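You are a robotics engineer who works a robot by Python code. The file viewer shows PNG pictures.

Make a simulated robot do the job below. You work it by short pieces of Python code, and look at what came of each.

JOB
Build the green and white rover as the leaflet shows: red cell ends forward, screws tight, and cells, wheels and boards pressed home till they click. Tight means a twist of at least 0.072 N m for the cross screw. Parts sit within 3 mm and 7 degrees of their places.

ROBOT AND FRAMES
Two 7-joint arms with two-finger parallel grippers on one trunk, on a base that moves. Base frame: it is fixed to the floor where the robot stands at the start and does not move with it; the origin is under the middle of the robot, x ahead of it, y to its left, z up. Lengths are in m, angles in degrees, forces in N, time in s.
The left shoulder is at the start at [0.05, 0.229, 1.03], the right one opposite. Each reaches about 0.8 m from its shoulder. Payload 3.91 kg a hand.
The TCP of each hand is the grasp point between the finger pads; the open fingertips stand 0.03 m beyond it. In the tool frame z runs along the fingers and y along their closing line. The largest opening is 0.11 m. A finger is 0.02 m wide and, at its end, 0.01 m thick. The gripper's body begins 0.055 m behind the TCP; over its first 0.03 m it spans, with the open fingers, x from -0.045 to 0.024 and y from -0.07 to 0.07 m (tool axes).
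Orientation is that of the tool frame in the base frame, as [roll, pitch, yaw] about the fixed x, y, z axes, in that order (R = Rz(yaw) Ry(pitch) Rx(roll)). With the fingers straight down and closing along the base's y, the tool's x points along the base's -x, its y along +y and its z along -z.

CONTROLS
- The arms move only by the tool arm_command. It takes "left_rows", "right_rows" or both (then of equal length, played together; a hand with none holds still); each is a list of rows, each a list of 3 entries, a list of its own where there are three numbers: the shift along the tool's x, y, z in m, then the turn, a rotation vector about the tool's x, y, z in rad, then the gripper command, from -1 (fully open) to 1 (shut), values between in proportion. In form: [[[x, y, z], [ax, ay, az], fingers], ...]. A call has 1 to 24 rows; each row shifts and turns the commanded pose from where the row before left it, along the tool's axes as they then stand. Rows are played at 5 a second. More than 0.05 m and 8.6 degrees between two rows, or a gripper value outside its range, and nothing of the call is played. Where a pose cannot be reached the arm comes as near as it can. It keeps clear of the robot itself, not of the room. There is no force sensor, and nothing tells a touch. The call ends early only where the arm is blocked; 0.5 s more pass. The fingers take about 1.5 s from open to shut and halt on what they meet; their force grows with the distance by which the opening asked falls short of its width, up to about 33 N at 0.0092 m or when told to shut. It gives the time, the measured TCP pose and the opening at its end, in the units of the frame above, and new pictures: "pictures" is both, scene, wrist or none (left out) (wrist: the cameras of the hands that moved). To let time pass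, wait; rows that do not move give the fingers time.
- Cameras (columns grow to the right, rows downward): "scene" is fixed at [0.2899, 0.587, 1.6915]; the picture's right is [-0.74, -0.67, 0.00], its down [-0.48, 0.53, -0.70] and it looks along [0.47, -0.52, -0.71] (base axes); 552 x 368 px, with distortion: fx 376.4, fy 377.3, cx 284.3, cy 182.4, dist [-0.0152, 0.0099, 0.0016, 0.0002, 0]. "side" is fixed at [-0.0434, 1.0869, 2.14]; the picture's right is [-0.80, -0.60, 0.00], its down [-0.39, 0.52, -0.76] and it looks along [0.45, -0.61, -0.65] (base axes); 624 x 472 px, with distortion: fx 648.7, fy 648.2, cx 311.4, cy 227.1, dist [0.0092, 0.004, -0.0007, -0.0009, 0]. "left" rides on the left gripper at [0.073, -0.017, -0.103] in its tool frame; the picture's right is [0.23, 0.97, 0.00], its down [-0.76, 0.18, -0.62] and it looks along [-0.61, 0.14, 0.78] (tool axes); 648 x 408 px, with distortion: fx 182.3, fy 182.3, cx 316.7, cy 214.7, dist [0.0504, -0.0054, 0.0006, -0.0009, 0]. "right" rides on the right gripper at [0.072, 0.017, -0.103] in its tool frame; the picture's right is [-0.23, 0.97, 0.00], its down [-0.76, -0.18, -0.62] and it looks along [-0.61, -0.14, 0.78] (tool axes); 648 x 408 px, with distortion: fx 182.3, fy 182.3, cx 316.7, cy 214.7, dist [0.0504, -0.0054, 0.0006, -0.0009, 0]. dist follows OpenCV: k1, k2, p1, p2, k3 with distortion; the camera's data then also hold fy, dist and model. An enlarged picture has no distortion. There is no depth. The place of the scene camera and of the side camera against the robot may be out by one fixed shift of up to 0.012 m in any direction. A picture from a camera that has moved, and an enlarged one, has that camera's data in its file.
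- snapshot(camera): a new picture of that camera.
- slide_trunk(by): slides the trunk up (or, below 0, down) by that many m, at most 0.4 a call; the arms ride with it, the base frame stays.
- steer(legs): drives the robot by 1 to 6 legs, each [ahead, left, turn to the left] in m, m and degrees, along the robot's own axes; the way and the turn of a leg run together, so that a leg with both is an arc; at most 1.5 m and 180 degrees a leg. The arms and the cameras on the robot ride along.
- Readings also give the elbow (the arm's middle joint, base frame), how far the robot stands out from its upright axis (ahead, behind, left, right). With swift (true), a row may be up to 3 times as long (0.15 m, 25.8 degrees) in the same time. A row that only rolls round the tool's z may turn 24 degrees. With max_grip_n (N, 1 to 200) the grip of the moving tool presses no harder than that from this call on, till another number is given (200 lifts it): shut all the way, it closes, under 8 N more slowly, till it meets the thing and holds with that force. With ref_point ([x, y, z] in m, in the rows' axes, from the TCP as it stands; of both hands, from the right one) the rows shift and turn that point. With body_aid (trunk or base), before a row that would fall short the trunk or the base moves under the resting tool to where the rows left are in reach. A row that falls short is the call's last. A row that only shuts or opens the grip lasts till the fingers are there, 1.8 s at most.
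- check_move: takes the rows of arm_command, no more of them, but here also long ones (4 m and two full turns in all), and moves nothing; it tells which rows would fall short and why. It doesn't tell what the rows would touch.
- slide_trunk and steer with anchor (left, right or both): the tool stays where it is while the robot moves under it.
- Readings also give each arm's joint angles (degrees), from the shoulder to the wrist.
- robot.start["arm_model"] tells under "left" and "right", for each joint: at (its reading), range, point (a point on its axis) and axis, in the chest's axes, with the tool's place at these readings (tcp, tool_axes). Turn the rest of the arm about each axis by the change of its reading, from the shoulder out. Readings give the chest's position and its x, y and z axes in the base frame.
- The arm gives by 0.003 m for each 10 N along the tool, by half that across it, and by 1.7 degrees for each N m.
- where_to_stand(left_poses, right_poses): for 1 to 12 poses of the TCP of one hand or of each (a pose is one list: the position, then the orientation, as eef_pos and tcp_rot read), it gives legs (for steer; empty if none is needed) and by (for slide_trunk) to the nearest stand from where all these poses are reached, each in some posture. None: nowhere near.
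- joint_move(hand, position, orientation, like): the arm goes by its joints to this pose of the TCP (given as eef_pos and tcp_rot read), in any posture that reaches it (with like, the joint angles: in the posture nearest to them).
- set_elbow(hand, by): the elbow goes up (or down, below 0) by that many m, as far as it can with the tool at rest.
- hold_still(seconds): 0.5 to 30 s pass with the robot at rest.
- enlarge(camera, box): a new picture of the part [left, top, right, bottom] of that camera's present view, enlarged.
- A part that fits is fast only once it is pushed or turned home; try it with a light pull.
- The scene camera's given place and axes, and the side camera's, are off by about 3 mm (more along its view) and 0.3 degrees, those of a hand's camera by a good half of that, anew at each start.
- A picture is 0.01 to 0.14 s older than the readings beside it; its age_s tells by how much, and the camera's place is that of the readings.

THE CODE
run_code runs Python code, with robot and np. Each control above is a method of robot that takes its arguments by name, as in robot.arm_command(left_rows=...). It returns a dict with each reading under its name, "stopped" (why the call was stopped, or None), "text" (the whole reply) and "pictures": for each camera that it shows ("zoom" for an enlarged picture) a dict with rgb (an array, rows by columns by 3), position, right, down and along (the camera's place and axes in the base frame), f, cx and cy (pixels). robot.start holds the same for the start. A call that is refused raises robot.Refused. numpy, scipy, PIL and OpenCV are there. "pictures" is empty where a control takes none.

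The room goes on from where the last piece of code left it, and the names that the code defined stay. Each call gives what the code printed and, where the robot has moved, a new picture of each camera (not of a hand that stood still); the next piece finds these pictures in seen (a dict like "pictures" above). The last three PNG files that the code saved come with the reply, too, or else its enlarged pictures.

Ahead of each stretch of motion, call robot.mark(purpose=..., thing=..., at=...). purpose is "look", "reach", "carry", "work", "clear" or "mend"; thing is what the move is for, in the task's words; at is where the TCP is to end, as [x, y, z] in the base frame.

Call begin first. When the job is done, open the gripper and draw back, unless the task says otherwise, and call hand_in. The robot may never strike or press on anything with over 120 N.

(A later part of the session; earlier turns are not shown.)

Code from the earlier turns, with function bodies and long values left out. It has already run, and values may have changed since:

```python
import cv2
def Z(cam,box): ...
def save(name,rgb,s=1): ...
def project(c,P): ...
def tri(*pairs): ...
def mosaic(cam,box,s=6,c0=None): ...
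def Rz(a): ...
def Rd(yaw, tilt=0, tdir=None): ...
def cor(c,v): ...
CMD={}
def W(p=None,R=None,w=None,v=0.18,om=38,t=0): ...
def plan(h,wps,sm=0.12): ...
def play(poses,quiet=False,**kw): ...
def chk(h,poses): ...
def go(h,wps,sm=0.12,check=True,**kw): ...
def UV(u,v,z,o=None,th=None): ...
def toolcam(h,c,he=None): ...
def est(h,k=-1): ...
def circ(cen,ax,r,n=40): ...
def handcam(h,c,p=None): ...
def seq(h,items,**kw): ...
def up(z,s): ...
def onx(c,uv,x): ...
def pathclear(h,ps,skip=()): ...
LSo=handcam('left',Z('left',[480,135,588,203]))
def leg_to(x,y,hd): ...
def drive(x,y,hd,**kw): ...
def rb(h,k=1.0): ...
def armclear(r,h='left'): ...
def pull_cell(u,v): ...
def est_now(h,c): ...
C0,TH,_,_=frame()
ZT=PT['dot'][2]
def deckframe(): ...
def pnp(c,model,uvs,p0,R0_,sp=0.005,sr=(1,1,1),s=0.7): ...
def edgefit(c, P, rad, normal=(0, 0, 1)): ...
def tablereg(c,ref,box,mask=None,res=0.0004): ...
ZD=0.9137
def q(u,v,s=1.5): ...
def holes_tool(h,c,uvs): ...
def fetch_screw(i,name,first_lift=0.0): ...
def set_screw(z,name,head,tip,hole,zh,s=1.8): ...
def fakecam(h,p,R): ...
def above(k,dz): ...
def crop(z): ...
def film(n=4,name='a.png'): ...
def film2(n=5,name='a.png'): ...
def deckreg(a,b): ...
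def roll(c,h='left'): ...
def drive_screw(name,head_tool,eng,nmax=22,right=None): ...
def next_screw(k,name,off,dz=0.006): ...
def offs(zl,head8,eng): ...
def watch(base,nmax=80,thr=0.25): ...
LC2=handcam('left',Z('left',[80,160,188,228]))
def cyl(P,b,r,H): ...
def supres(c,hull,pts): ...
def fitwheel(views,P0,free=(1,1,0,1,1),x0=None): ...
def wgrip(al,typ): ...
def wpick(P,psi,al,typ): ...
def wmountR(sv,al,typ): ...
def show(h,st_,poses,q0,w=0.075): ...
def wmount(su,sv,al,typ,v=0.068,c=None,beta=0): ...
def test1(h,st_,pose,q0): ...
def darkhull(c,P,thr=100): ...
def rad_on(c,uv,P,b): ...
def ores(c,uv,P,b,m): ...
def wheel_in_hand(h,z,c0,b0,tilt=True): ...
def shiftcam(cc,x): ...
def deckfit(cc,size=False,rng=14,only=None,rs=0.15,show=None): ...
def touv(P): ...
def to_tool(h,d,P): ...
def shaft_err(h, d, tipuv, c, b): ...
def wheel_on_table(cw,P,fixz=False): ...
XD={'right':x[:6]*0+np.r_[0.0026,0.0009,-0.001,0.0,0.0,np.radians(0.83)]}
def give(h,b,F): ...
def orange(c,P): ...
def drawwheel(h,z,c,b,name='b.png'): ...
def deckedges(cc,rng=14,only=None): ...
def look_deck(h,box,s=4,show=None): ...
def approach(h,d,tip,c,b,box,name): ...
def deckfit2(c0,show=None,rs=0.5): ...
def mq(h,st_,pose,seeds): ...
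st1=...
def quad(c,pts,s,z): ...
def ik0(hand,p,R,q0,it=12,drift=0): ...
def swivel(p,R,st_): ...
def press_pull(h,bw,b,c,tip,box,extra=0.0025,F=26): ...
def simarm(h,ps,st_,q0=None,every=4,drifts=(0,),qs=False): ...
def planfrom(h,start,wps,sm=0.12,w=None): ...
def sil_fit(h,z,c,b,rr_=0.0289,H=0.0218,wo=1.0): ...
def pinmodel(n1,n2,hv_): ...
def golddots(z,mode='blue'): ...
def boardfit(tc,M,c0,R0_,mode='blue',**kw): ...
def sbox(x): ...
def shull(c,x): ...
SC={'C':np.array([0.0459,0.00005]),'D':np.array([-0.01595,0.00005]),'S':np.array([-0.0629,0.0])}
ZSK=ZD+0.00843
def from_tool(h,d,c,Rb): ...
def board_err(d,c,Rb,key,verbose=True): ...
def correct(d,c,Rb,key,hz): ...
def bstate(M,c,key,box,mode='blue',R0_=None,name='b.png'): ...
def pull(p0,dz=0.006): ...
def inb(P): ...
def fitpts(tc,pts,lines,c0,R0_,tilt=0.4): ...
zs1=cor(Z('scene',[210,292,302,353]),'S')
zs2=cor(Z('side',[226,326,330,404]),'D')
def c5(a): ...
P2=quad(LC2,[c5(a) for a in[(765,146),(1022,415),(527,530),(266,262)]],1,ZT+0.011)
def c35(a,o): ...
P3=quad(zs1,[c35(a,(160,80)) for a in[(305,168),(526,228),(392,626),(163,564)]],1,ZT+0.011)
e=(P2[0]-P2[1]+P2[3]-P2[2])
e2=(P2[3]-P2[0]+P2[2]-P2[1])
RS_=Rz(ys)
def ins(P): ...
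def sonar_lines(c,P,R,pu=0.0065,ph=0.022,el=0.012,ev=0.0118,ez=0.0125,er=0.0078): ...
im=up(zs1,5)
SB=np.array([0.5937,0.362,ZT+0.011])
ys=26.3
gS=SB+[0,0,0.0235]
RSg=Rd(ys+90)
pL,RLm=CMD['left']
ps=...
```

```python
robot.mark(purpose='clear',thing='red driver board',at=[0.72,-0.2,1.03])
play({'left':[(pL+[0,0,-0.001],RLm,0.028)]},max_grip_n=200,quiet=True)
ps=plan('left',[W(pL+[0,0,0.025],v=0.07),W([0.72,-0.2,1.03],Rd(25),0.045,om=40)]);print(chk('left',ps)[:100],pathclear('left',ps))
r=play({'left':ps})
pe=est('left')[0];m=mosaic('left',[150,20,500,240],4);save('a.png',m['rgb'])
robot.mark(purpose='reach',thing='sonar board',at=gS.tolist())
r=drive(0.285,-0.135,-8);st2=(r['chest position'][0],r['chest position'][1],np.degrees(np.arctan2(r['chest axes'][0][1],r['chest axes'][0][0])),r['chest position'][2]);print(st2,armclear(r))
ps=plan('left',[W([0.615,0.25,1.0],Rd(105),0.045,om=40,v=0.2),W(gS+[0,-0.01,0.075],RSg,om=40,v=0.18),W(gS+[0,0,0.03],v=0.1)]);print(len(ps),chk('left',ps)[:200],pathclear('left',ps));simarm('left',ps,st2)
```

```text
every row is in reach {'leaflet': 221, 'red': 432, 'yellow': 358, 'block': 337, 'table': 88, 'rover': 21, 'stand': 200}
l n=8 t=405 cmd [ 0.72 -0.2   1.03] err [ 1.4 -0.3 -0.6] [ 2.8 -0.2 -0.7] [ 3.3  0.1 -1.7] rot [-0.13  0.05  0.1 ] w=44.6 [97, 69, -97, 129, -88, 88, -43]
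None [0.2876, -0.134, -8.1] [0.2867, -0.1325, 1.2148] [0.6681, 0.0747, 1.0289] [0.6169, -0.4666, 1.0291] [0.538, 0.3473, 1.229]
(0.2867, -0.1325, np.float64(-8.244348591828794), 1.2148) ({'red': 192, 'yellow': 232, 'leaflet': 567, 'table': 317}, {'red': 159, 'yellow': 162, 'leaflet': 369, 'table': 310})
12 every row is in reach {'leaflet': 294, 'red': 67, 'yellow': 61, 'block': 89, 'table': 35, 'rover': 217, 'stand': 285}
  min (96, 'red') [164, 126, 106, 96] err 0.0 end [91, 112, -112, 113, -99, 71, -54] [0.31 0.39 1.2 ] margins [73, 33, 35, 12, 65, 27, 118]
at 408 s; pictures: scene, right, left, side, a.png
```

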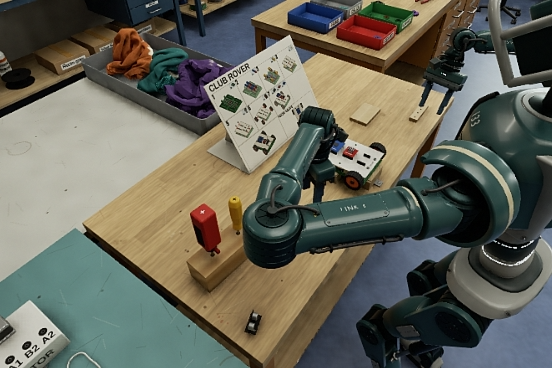

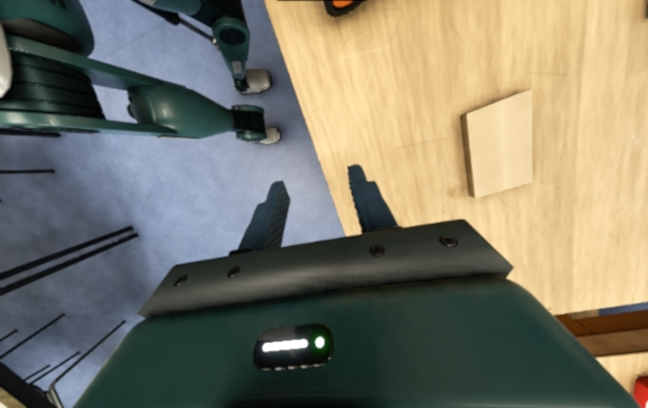

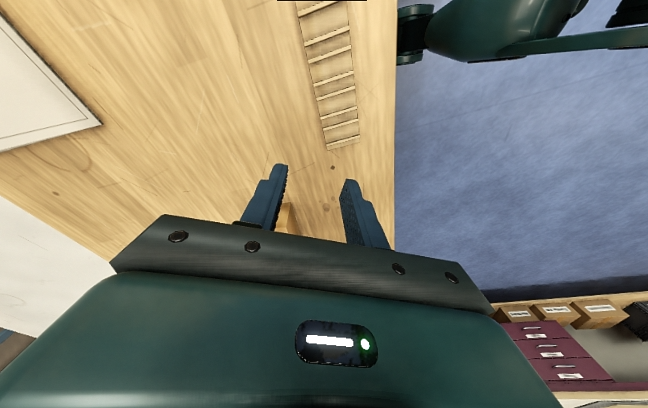

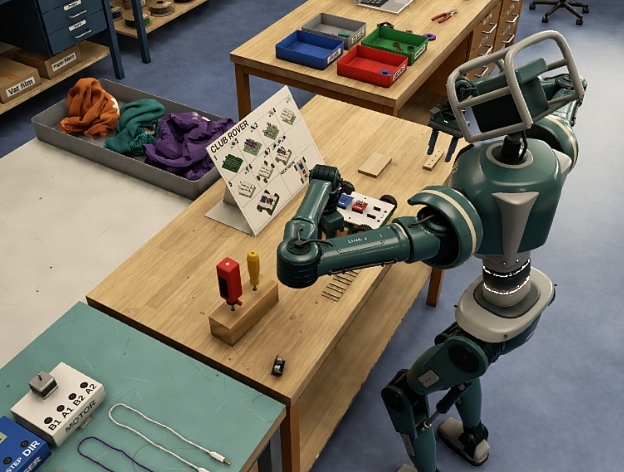

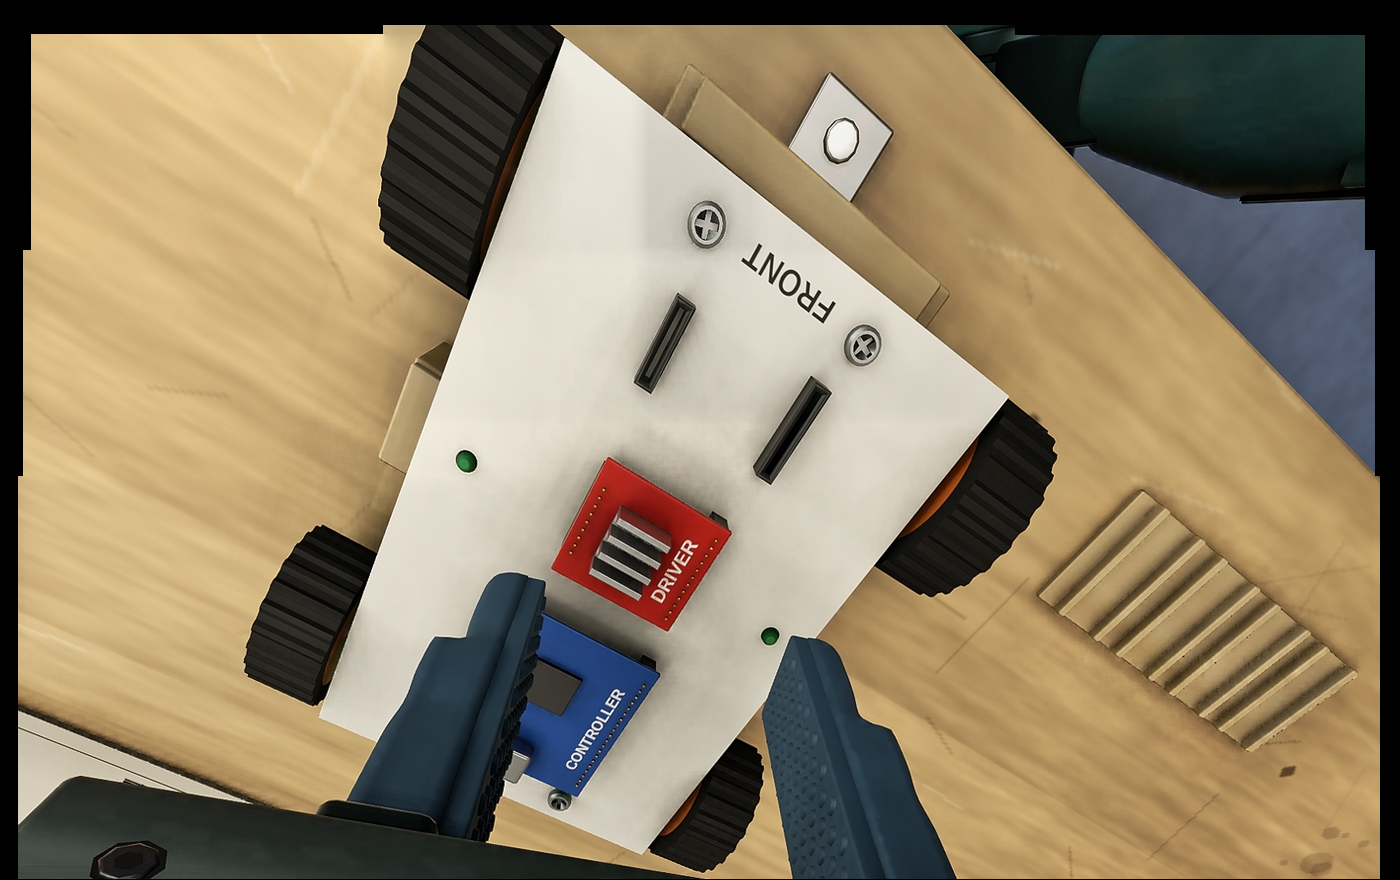

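```python
r=play({'left':ps});print(armclear(r))
RBS=RSg.T@Rz(ys);MS_=pinmodel(9,7,0.02);BS=(0.0126,0.0227)
BOXS=[265,128,373,196];zl=Z('left',BOXS);pe,Re=est('left');save('b.png',zl['rgb'],2)
cs_,Rs_=boardfit(toolcam('left',zl),MS_,Re.T@(SB-pe),RBS,'blue',box=BS);print(Re.T@(SB-pe)*1e3)
```

```text
l n=12 t=410 cmd [0.5937 0.362  0.9136] err [-0.9  1.7  0.4] [-1.5  1.  -0.4] [-0.8  0.9 -0.3] rot [-0.27  0.31 -0.3 ] w=44.6 [90, 112, -110, 113, -98, 72, -54]
({'red': 366, 'yellow': 371, 'leaflet': 624, 'table': 339}, {'red': 91, 'yellow': 138, 'leaflet': 487, 'table': 194})
board n=10/16 c [ 0.45  0.09 53.55] rot(board axes) [-0.08 -0.11  0.38] sd 0.31
[ 1.547  -0.4206 53.3849]
at 410 s; pictures: scene, left, side, b.png, a.png
```

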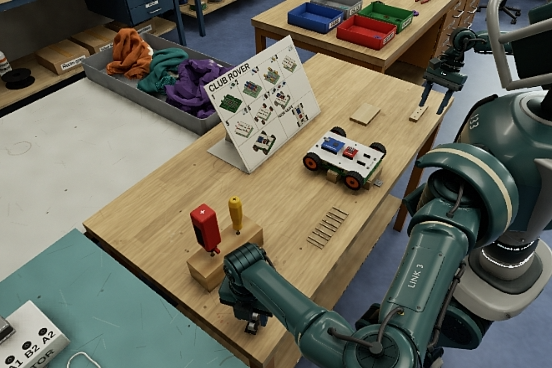

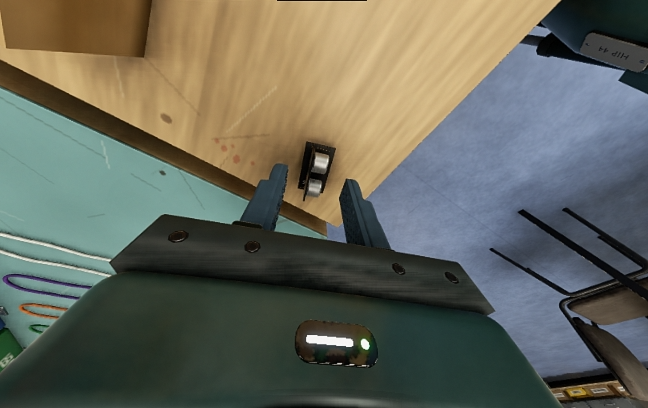

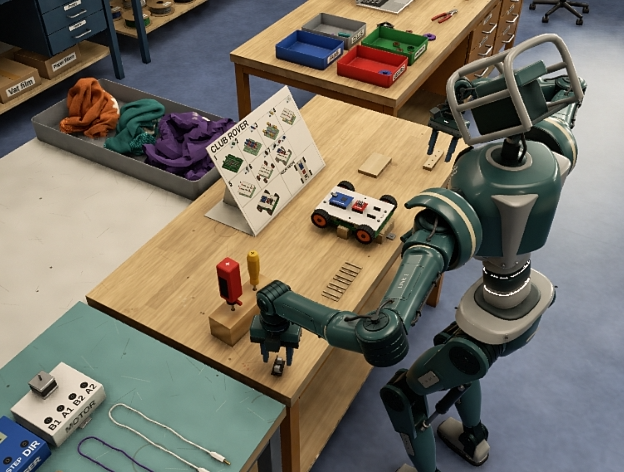

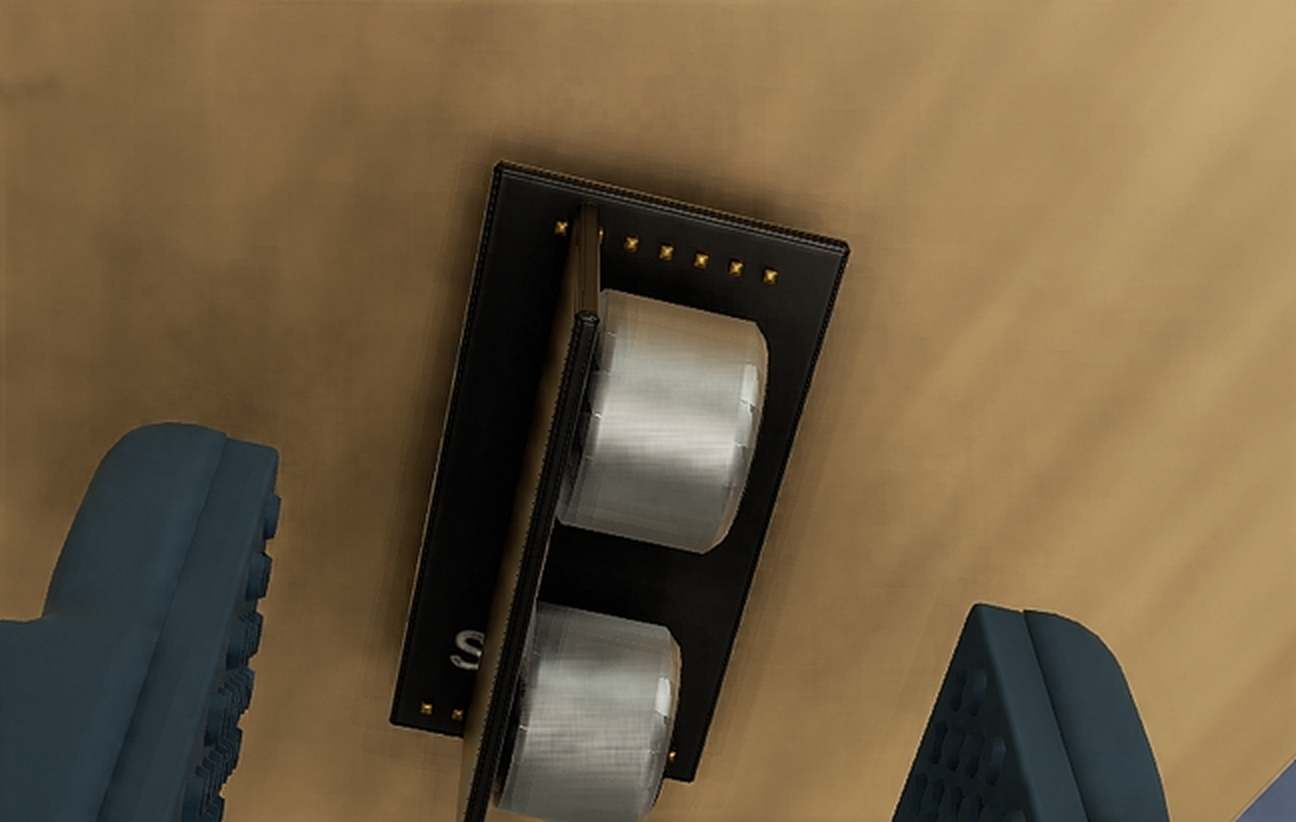

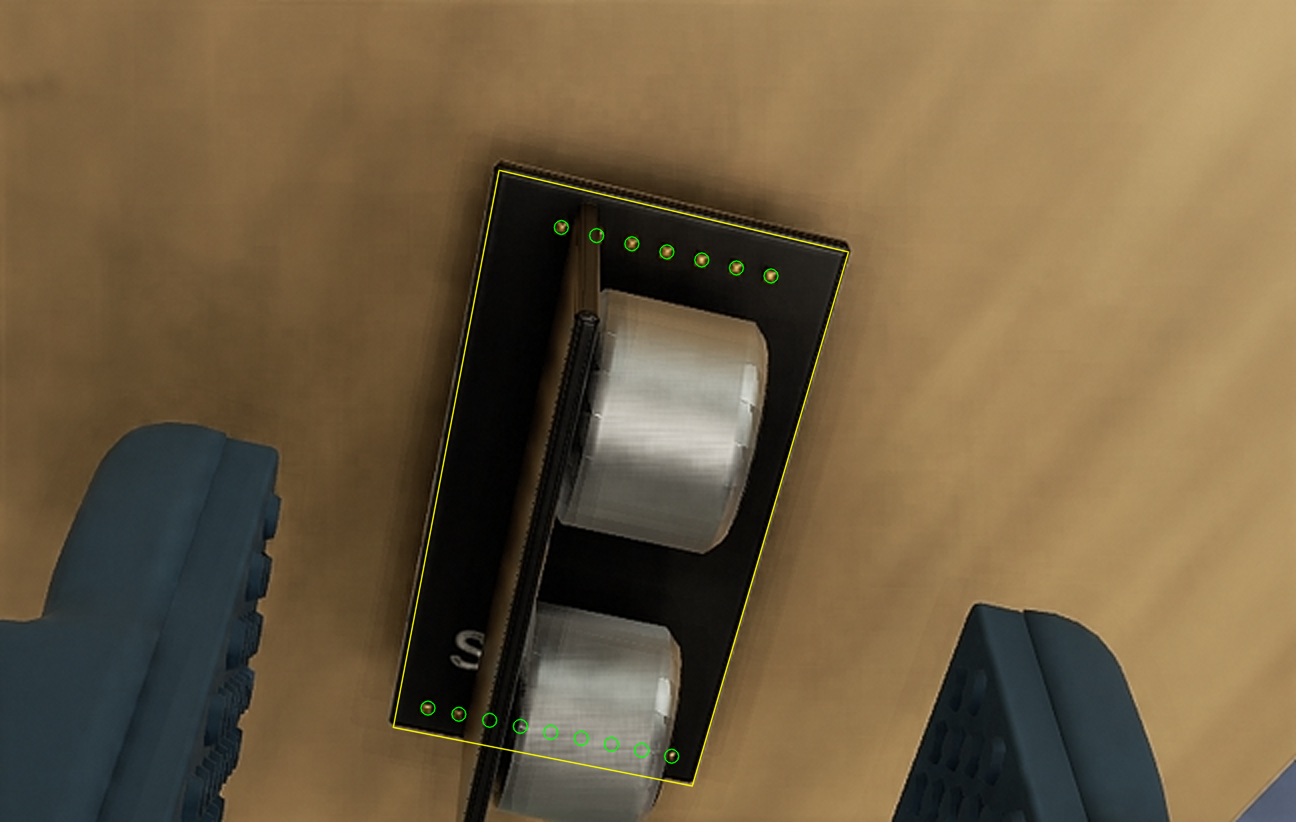

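```python
p,R=CMD['left'];g=p+R@(cs_-[0,0,0.0235]);print((g-p)*1e3)
r=seq('left',[[W(g+[0,0,0.008],w=0.038,v=0.03),W(g,w=0.033,v=0.02)],0.0])
BOXS=[262,145,378,218];zl=Z('left',BOXS);save('b.png',zl['rgb'],2)
cs_,Rs_=boardfit(toolcam('left',zl),MS_,np.array([0,0,0.023]),RBS,'blue',box=BS,tilt=0.6)
```

```text
[  0.1189  -0.4381 -30.0471]
l n=8 t=412 cmd [0.5938 0.3616 0.8836] err [-0.6  0.2  0.2] [-1.   0.4 -0.3] [-1.8  1.1 -1. ] rot [ 0.22 -0.   -0.2 ] w=24.7 [91, 110, -117, 111, -100, 66, -53]
board n=8/16 c [-0.29 -0.09 23.08] rot(board axes) [-0.05  0.22 -0.04] sd 0.16
at 412 s; pictures: scene, left, side, b.png, a.png
```

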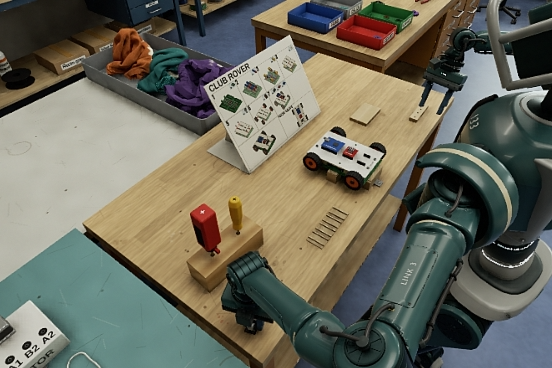

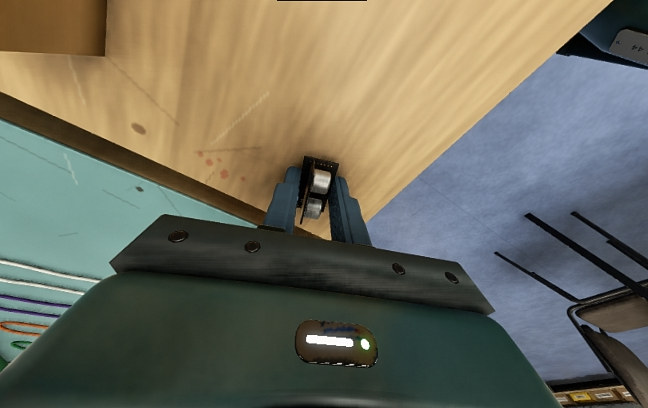

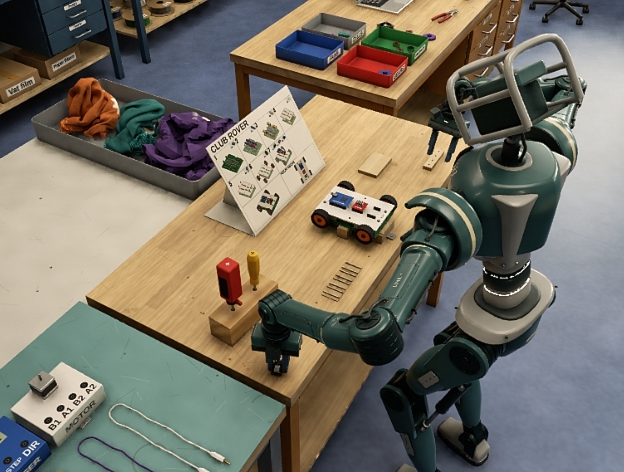

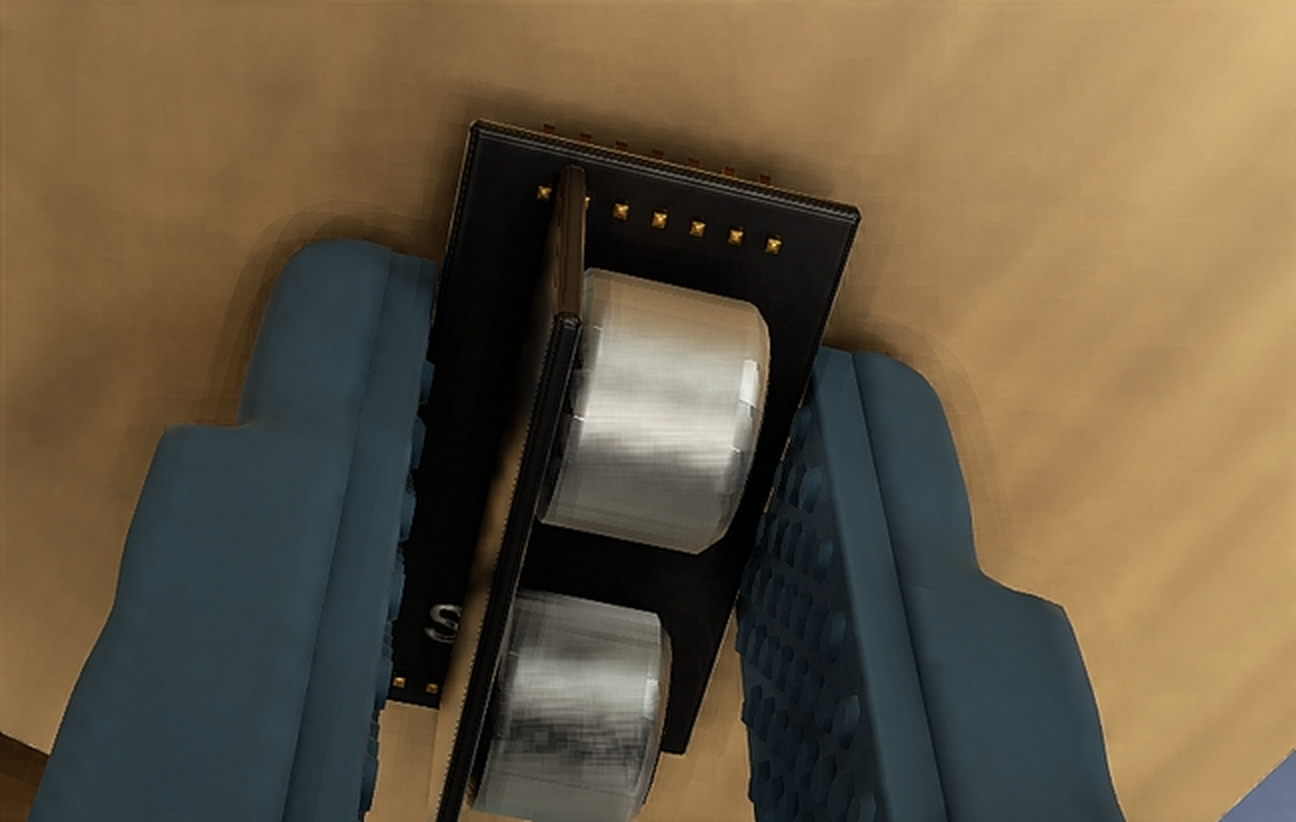

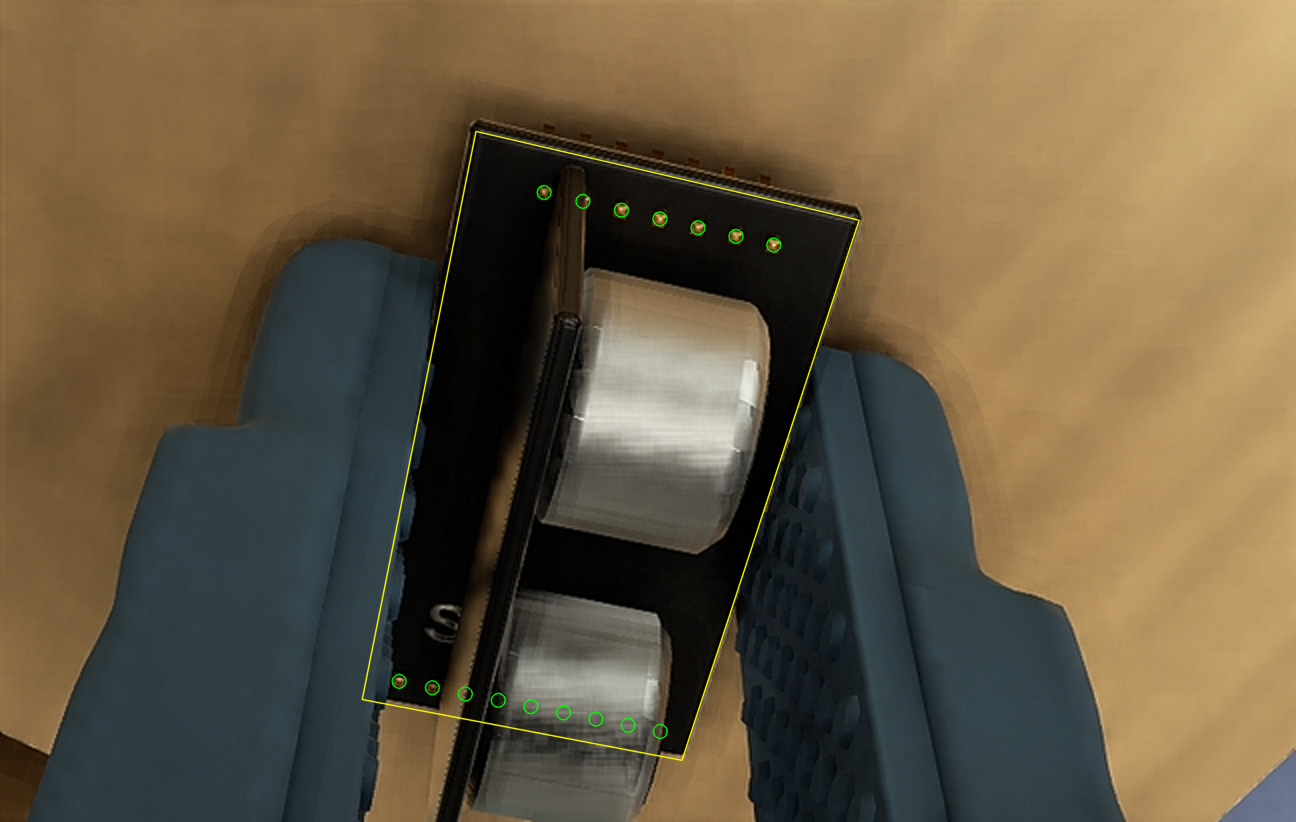

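```python
Rp=Rd(TH+1.2+90);hvS=UV(*SC['S'],ZSK+0.008+0.011)-Rp@cs_+[0.001,-0.001,0.001];p=CMD['left'][0]
ps=plan('left',[W(p+[0,-0.01,0.08],v=0.12),W([0.66,0.05,1.01],Rd(105),v=0.2),W(hvS+[-0.002,0.02,0.045],Rp,v=0.2),W(hvS+[0,0,0.022],v=0.08),W(hvS,v=0.05)])
print(len(ps),chk('left',ps)[:200],pathclear('left',[(a,b,0.025) for a,b,c_ in ps]));simarm('left',ps,st2)
robot.mark(purpose='carry',thing='sonar board to its sockets',at=hvS.tolist())
r=play({'left':ps})
zl=Z('left',BOXS);cs_,Rs_=boardfit(toolcam('left',zl),MS_,cs_,RBS,'blue',box=BS,tilt=0.6,name='b.png')
BXL=[0,0,480,260];m=mosaic('left',BXL,3);x0=np.r_[0,0,0,0,0,np.radians(-1.2)];d,x=deckfit2(shiftcam(handcam('left',m),x0),'a.png');XD['left']=x+x0;print(x[:3]*1e3,np.degrees(x[3:]))
board_err(d,cs_,Rs_,'S')
```

```text
24 every row is in reach {'leaflet': 270, 'red': 67, 'yellow': 66, 'block': 79, 'table': 10, 'rover': 19, 'stand': 271}
  min (94, 'red') [94, 107, 127, 156, 149, 168, 162] err 0.0 end [89, 12, -100, 96, -92, 80, 10] [0.68 0.09 1.21] margins [74, 33, 30, 11, 64, 30, 119]
l n=24 t=418 cmd [ 0.6858 -0.2079  0.9652] err [-1.5  0.5  0.3] [-1.2  1.  -0.9] [-0.9  1.6  0.3] rot [ 0.   -0.   -0.22] w=24.7 [90, 12, -99, 97, -91, 81, 10]
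board n=8/16 c [-0.31 -0.09 23.3 ] rot(board axes) [-0.08  0.33 -0.05] sd 0.09
deckfit n [24 15 20 22] shift [ 0.04 -0.02 -0.01] rot [0.01 0.01 0.  ] size [0. 0.] sd 0.23
[-1.3522  0.5066 -0.0042] [-0.0869  0.005   0.1526]
pins: du,dv [-0.22  0.8 ] tip over socket 8.56 top over deck 27.99 rot [-0.21  0.27 -0.09]
at 418 s; pictures: scene, left, side, b.png, a.png
```

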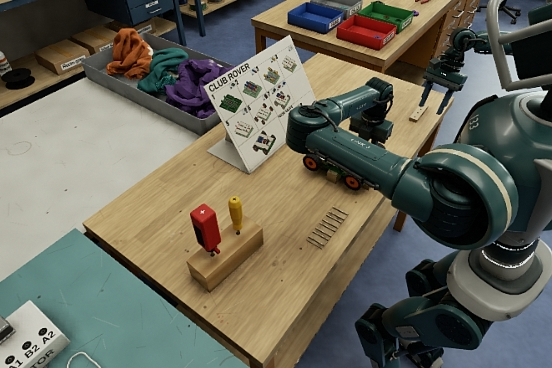

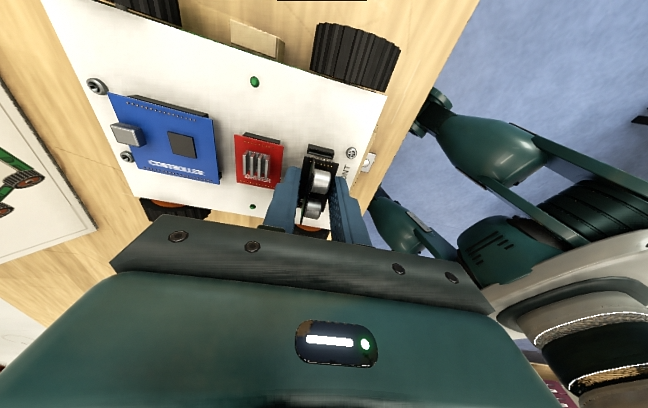

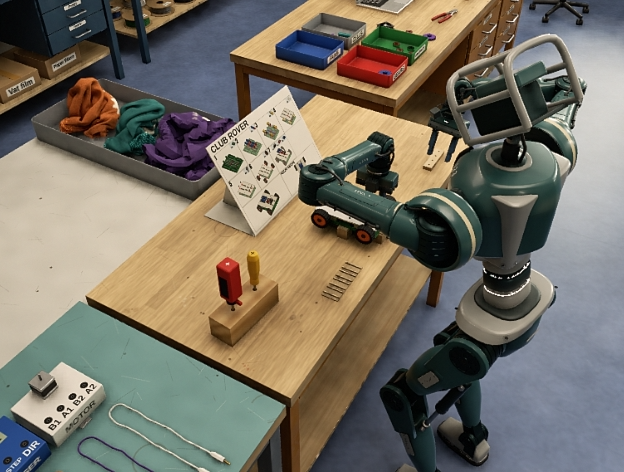

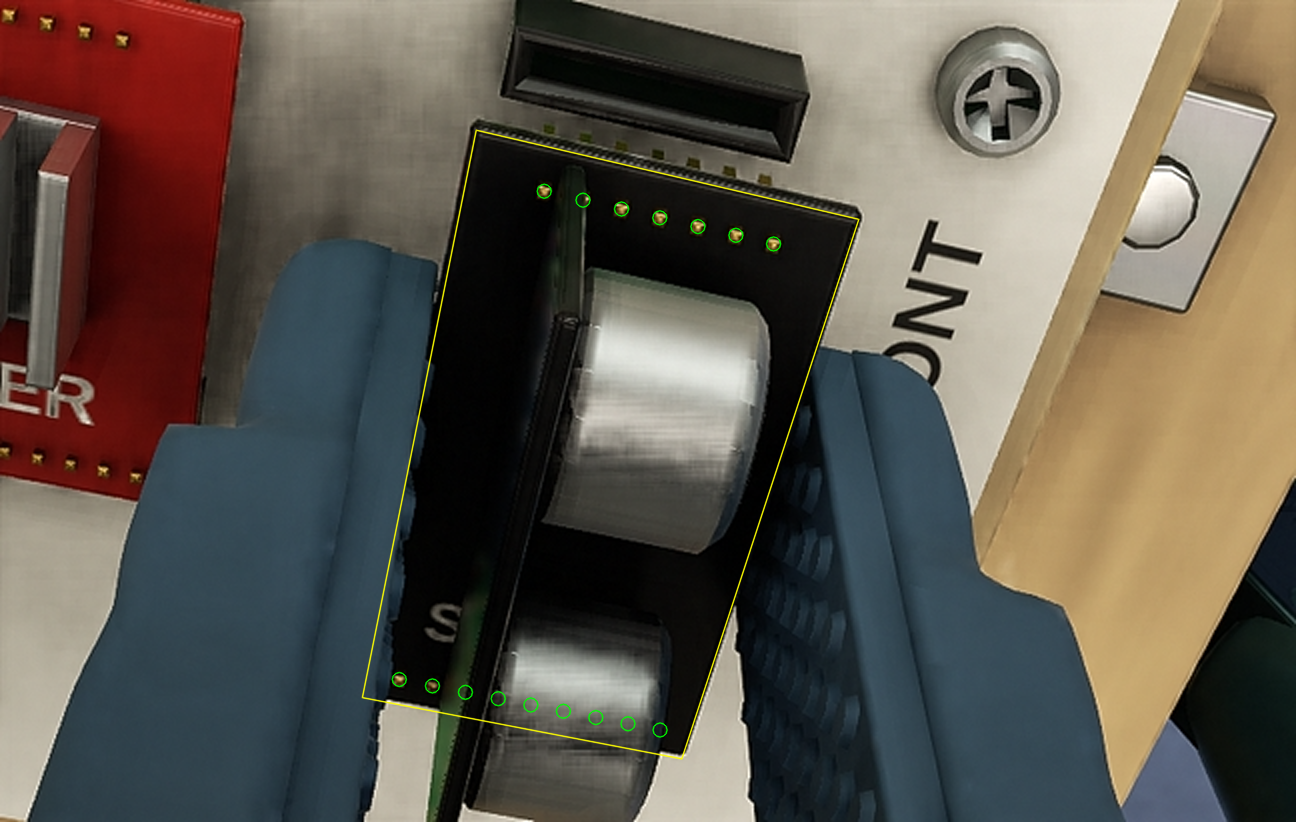

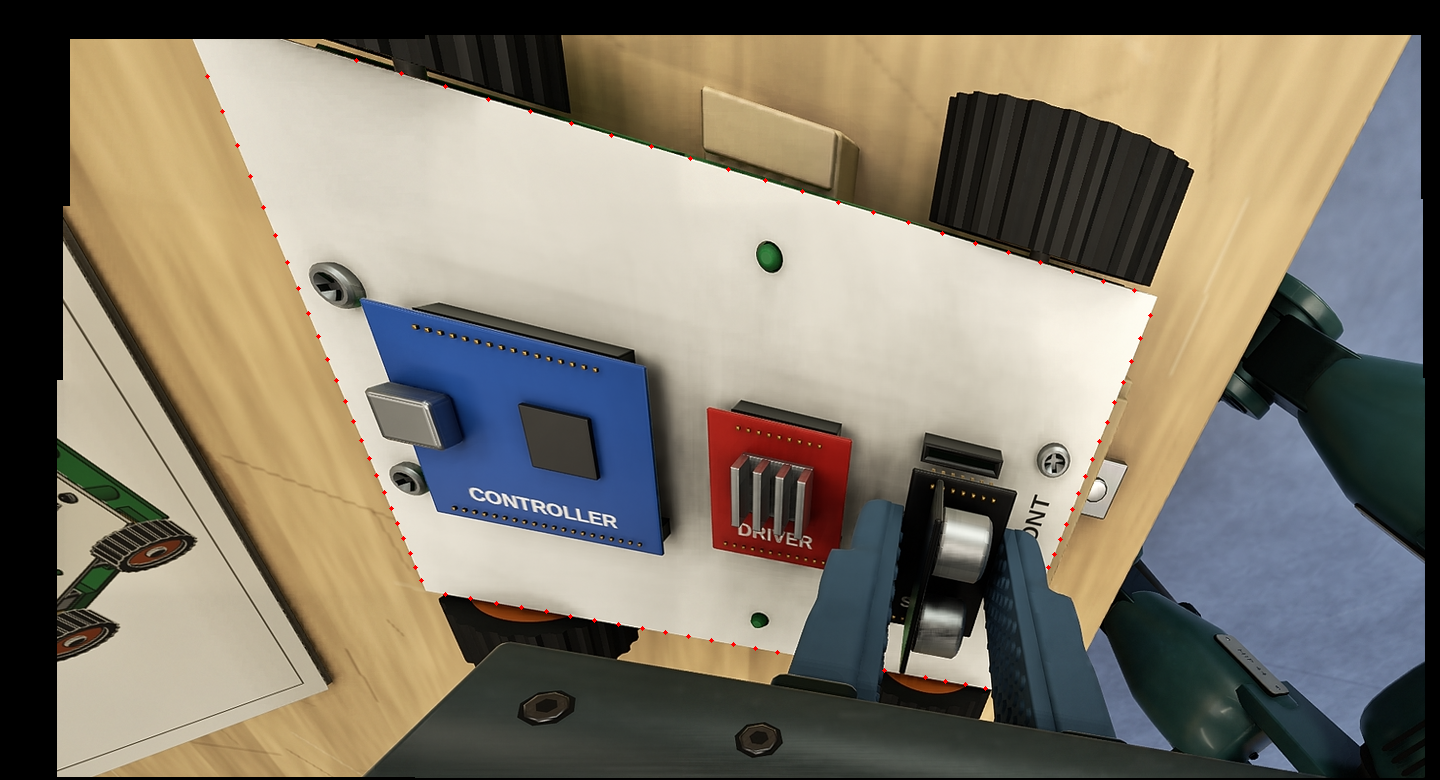

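```python
tc=toolcam('left',zl)
for a in[(436,262),(320,240),(270,290),(238,425),(165,426),(118,600),(35,810)]: print(a,(onx(tc,q(*a,2),0.0095)*1e3).round(1))
pn,Rn=correct(d,cs_,Rs_,'S',0.0015)
r=go('left',[W(pn+[0,0,0.004],Rn,t=0.4),W(pn,v=0.01)],sm=0.06,check=False)
d=look_deck('left',BXL,3);pn,Rn=correct(d,cs_,Rs_,'S',0.001);assert np.linalg.norm(pn-CMD['left'][0])<0.003
save('b.png',Z('left',[240,135,385,226])['rgb'],2)
```

```text
(436, 262) [  9.5 -13.4  31.3]
(320, 240) [  9.5 -21.5  30.7]
(270, 290) [  9.5 -23.7  21.6]
(238, 425) [  9.5 -23.3   3.6]
(165, 426) [  9.5 -27.2   1.8]
(118, 600) [  9.5 -26.6 -16.1]
(35, 810) [  9.5 -27.1 -33.1]
pins: du,dv [-0.22  0.8 ] tip over socket 8.56 top over deck 27.99 rot [-0.21  0.27 -0.09]
l n=5 t=419 cmd [ 0.6861 -0.2087  0.9582] err [-0.8  1.3  0.8] [-0.7  0.8 -0.3] [-1.7  0.8  0.9] rot [-0.01  0.1  -0.31] w=24.7 [89, 12, -100, 96, -92, 80, 10]
deckfit n [24 15 21 22] shift [-0.    0.01  0.02] rot [-0.01  0.    0.01] size [0. 0.] sd 0.27
pins: du,dv [ 0.15 -0.03] tip over socket 1.99 top over deck 21.42 rot [-0.18  0.28 -0.05]
at 419 s; pictures: scene, left, side, b.png
```

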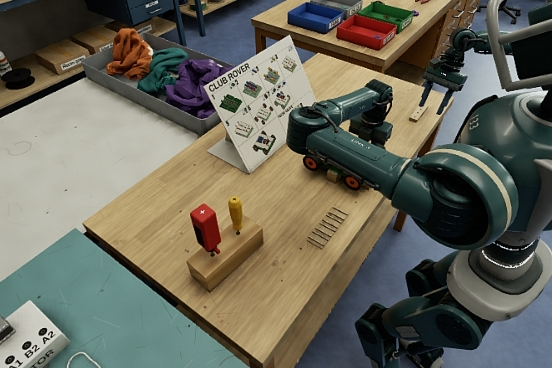

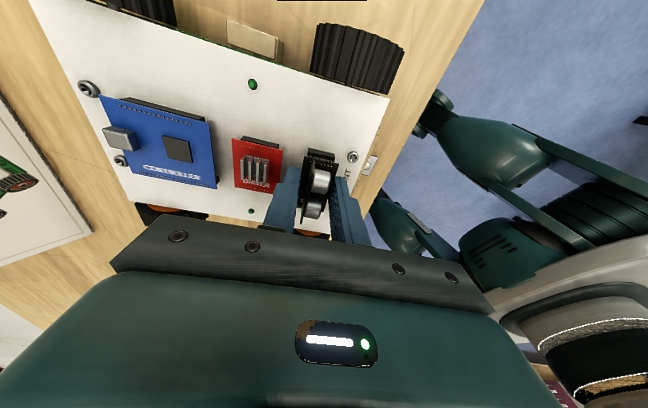

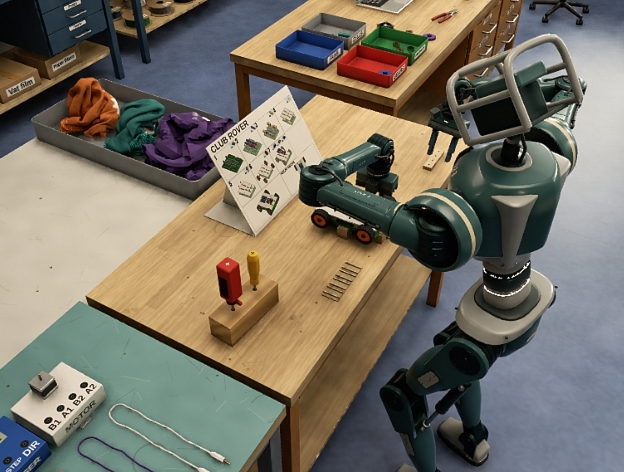

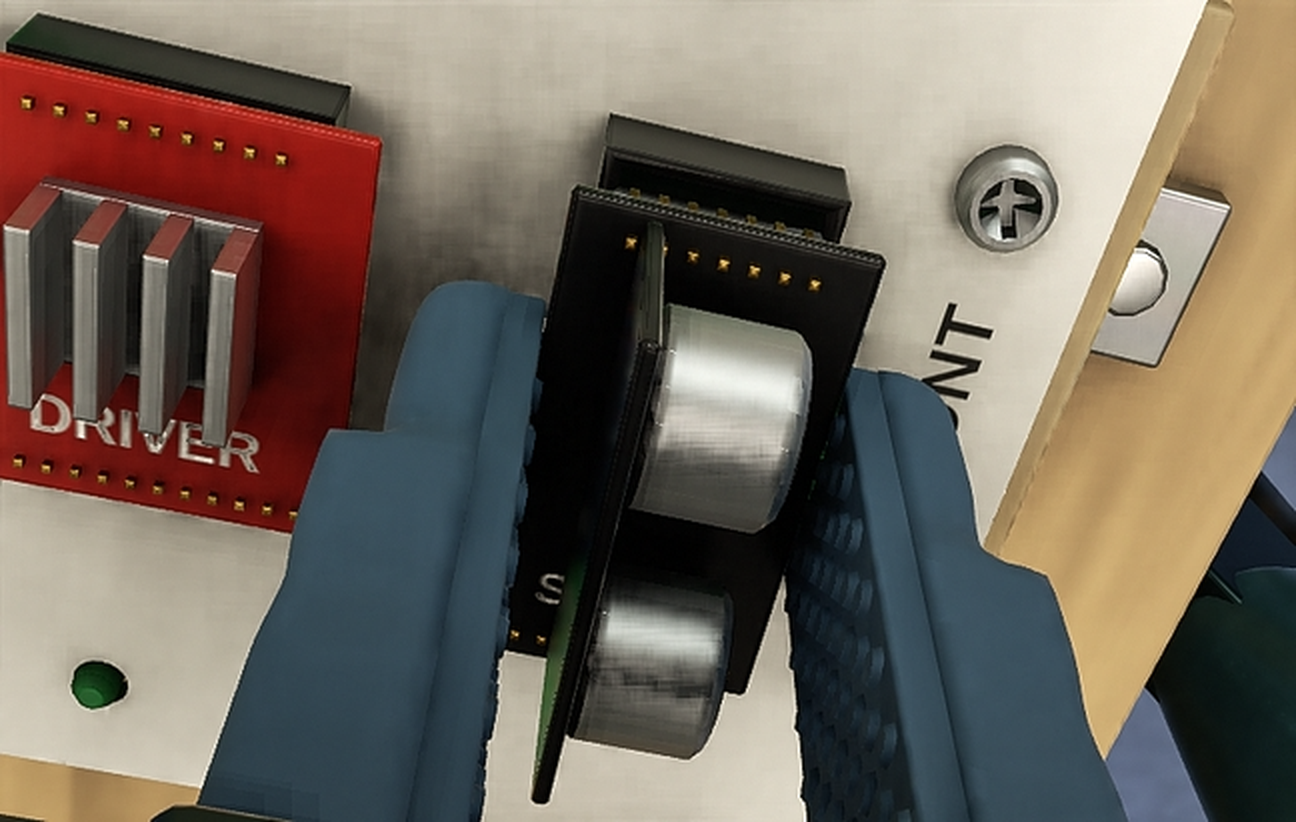

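```python
robot.mark(purpose='work',thing='press the sonar board into its sockets',at=(pn+[0,0,-0.0075]).tolist())
r=go('left',[W(pn,Rn,t=0.2),W(pn+[0,0,-0.0072],v=0.008)],sm=0.06,check=False)
BOXB=BOXS;d=look_deck('left',BXL,3);e,gap,rv=board_err(d,cs_,Rs_,'S')
assert gap<-0.005
p0=CMD['left'][0].copy()
r=go('left',[W(p0+[0,0,-0.0005],t=0.2),W(p0+[0,0,-0.009],t=1.0),W(t=0.3)],sm=0.06,check=False)
cs2,Rs2=bstate(MS_,cs_,'S',BS,R0_=RBS,name='a.png')
pull(p0+[0,0,-0.0003],0.0055)
cs3,Rs3=bstate(MS_,cs_+[0,0,0.0025],'S',BS,R0_=RBS)
```

```text
l n=7 t=420 cmd [ 0.686  -0.2087  0.95  ] err [-1.  -1.1  2.4] [-1.1  0.9  0.8] [-1.7  0.1  0.7] rot [ 0.   -0.   -0.36] w=24.7 [88, 12, -100, 96, -93, 80, 10]
deckfit n [24 14 21 22] shift [ 0.03 -0.01 -0.  ] rot [ 0.    0.01 -0.  ] size [0. 0.] sd 0.28
pins: du,dv [-0.31 -0.08] tip over socket -5.40 top over deck 14.03 rot [-0.19  0.22 -0.06]
l n=9 t=422 cmd [ 0.686  -0.2087  0.941 ] err [-0.4  0.4  9.4] [-1.9  1.3  9.6] [-1.5  0.4  9.7] rot [ 0.24 -0.27 -0.36] w=24.7 [88, 12, -100, 96, -93, 80, 10]
deckfit n [24 14 17 22] shift [-0.01  0.02  0.02] rot [-0.01  0.   -0.01] size [0. 0.] sd 0.3
board n=8/16 c [-0.29 -0.08 23.26] rot(board axes) [-0.01  0.56 -0.05] sd 0.1
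pins: du,dv [-0.14  0.11] tip over socket -6.36 top over deck 13.07 rot [-0.03  0.3  -0.07]
lag z 9.6
l n=4 t=423 cmd [ 0.686  -0.2087  0.9497] err [-0.4  0.4  0.8] [-2.2  0.3  2. ] [-1.2  0.3  1. ] rot [ 0.22 -0.17 -0.36] w=24.7 [88, 12, -100, 96, -93, 80, 10]
l n=6 t=425 cmd [ 0.686  -0.2087  0.9552] err [-1.6  1.6 -1.8] [-1.3  1.6 -0.6] [-0.   0.9 -0.8] rot [-0.22  0.17 -0.36] w=25.9 [88, 12, -100, 96, -92, 80, 10]
deckfit n [24 14 21 22] shift [ 0.01 -0.01  0.01] rot [ 0.  0. -0.] size [0. 0.] sd 0.29
board n=8/16 c [ 1.99  1.61 25.84] rot(board axes) [1.06 1.21 0.25] sd 0.61
pins: du,dv [-1.87 -1.95] tip over socket -8.18 top over deck 11.24 rot [0.79 0.65 0.37]
lag z -1.0
at 425 s; pictures: scene, left, side, a.png, b.png
```

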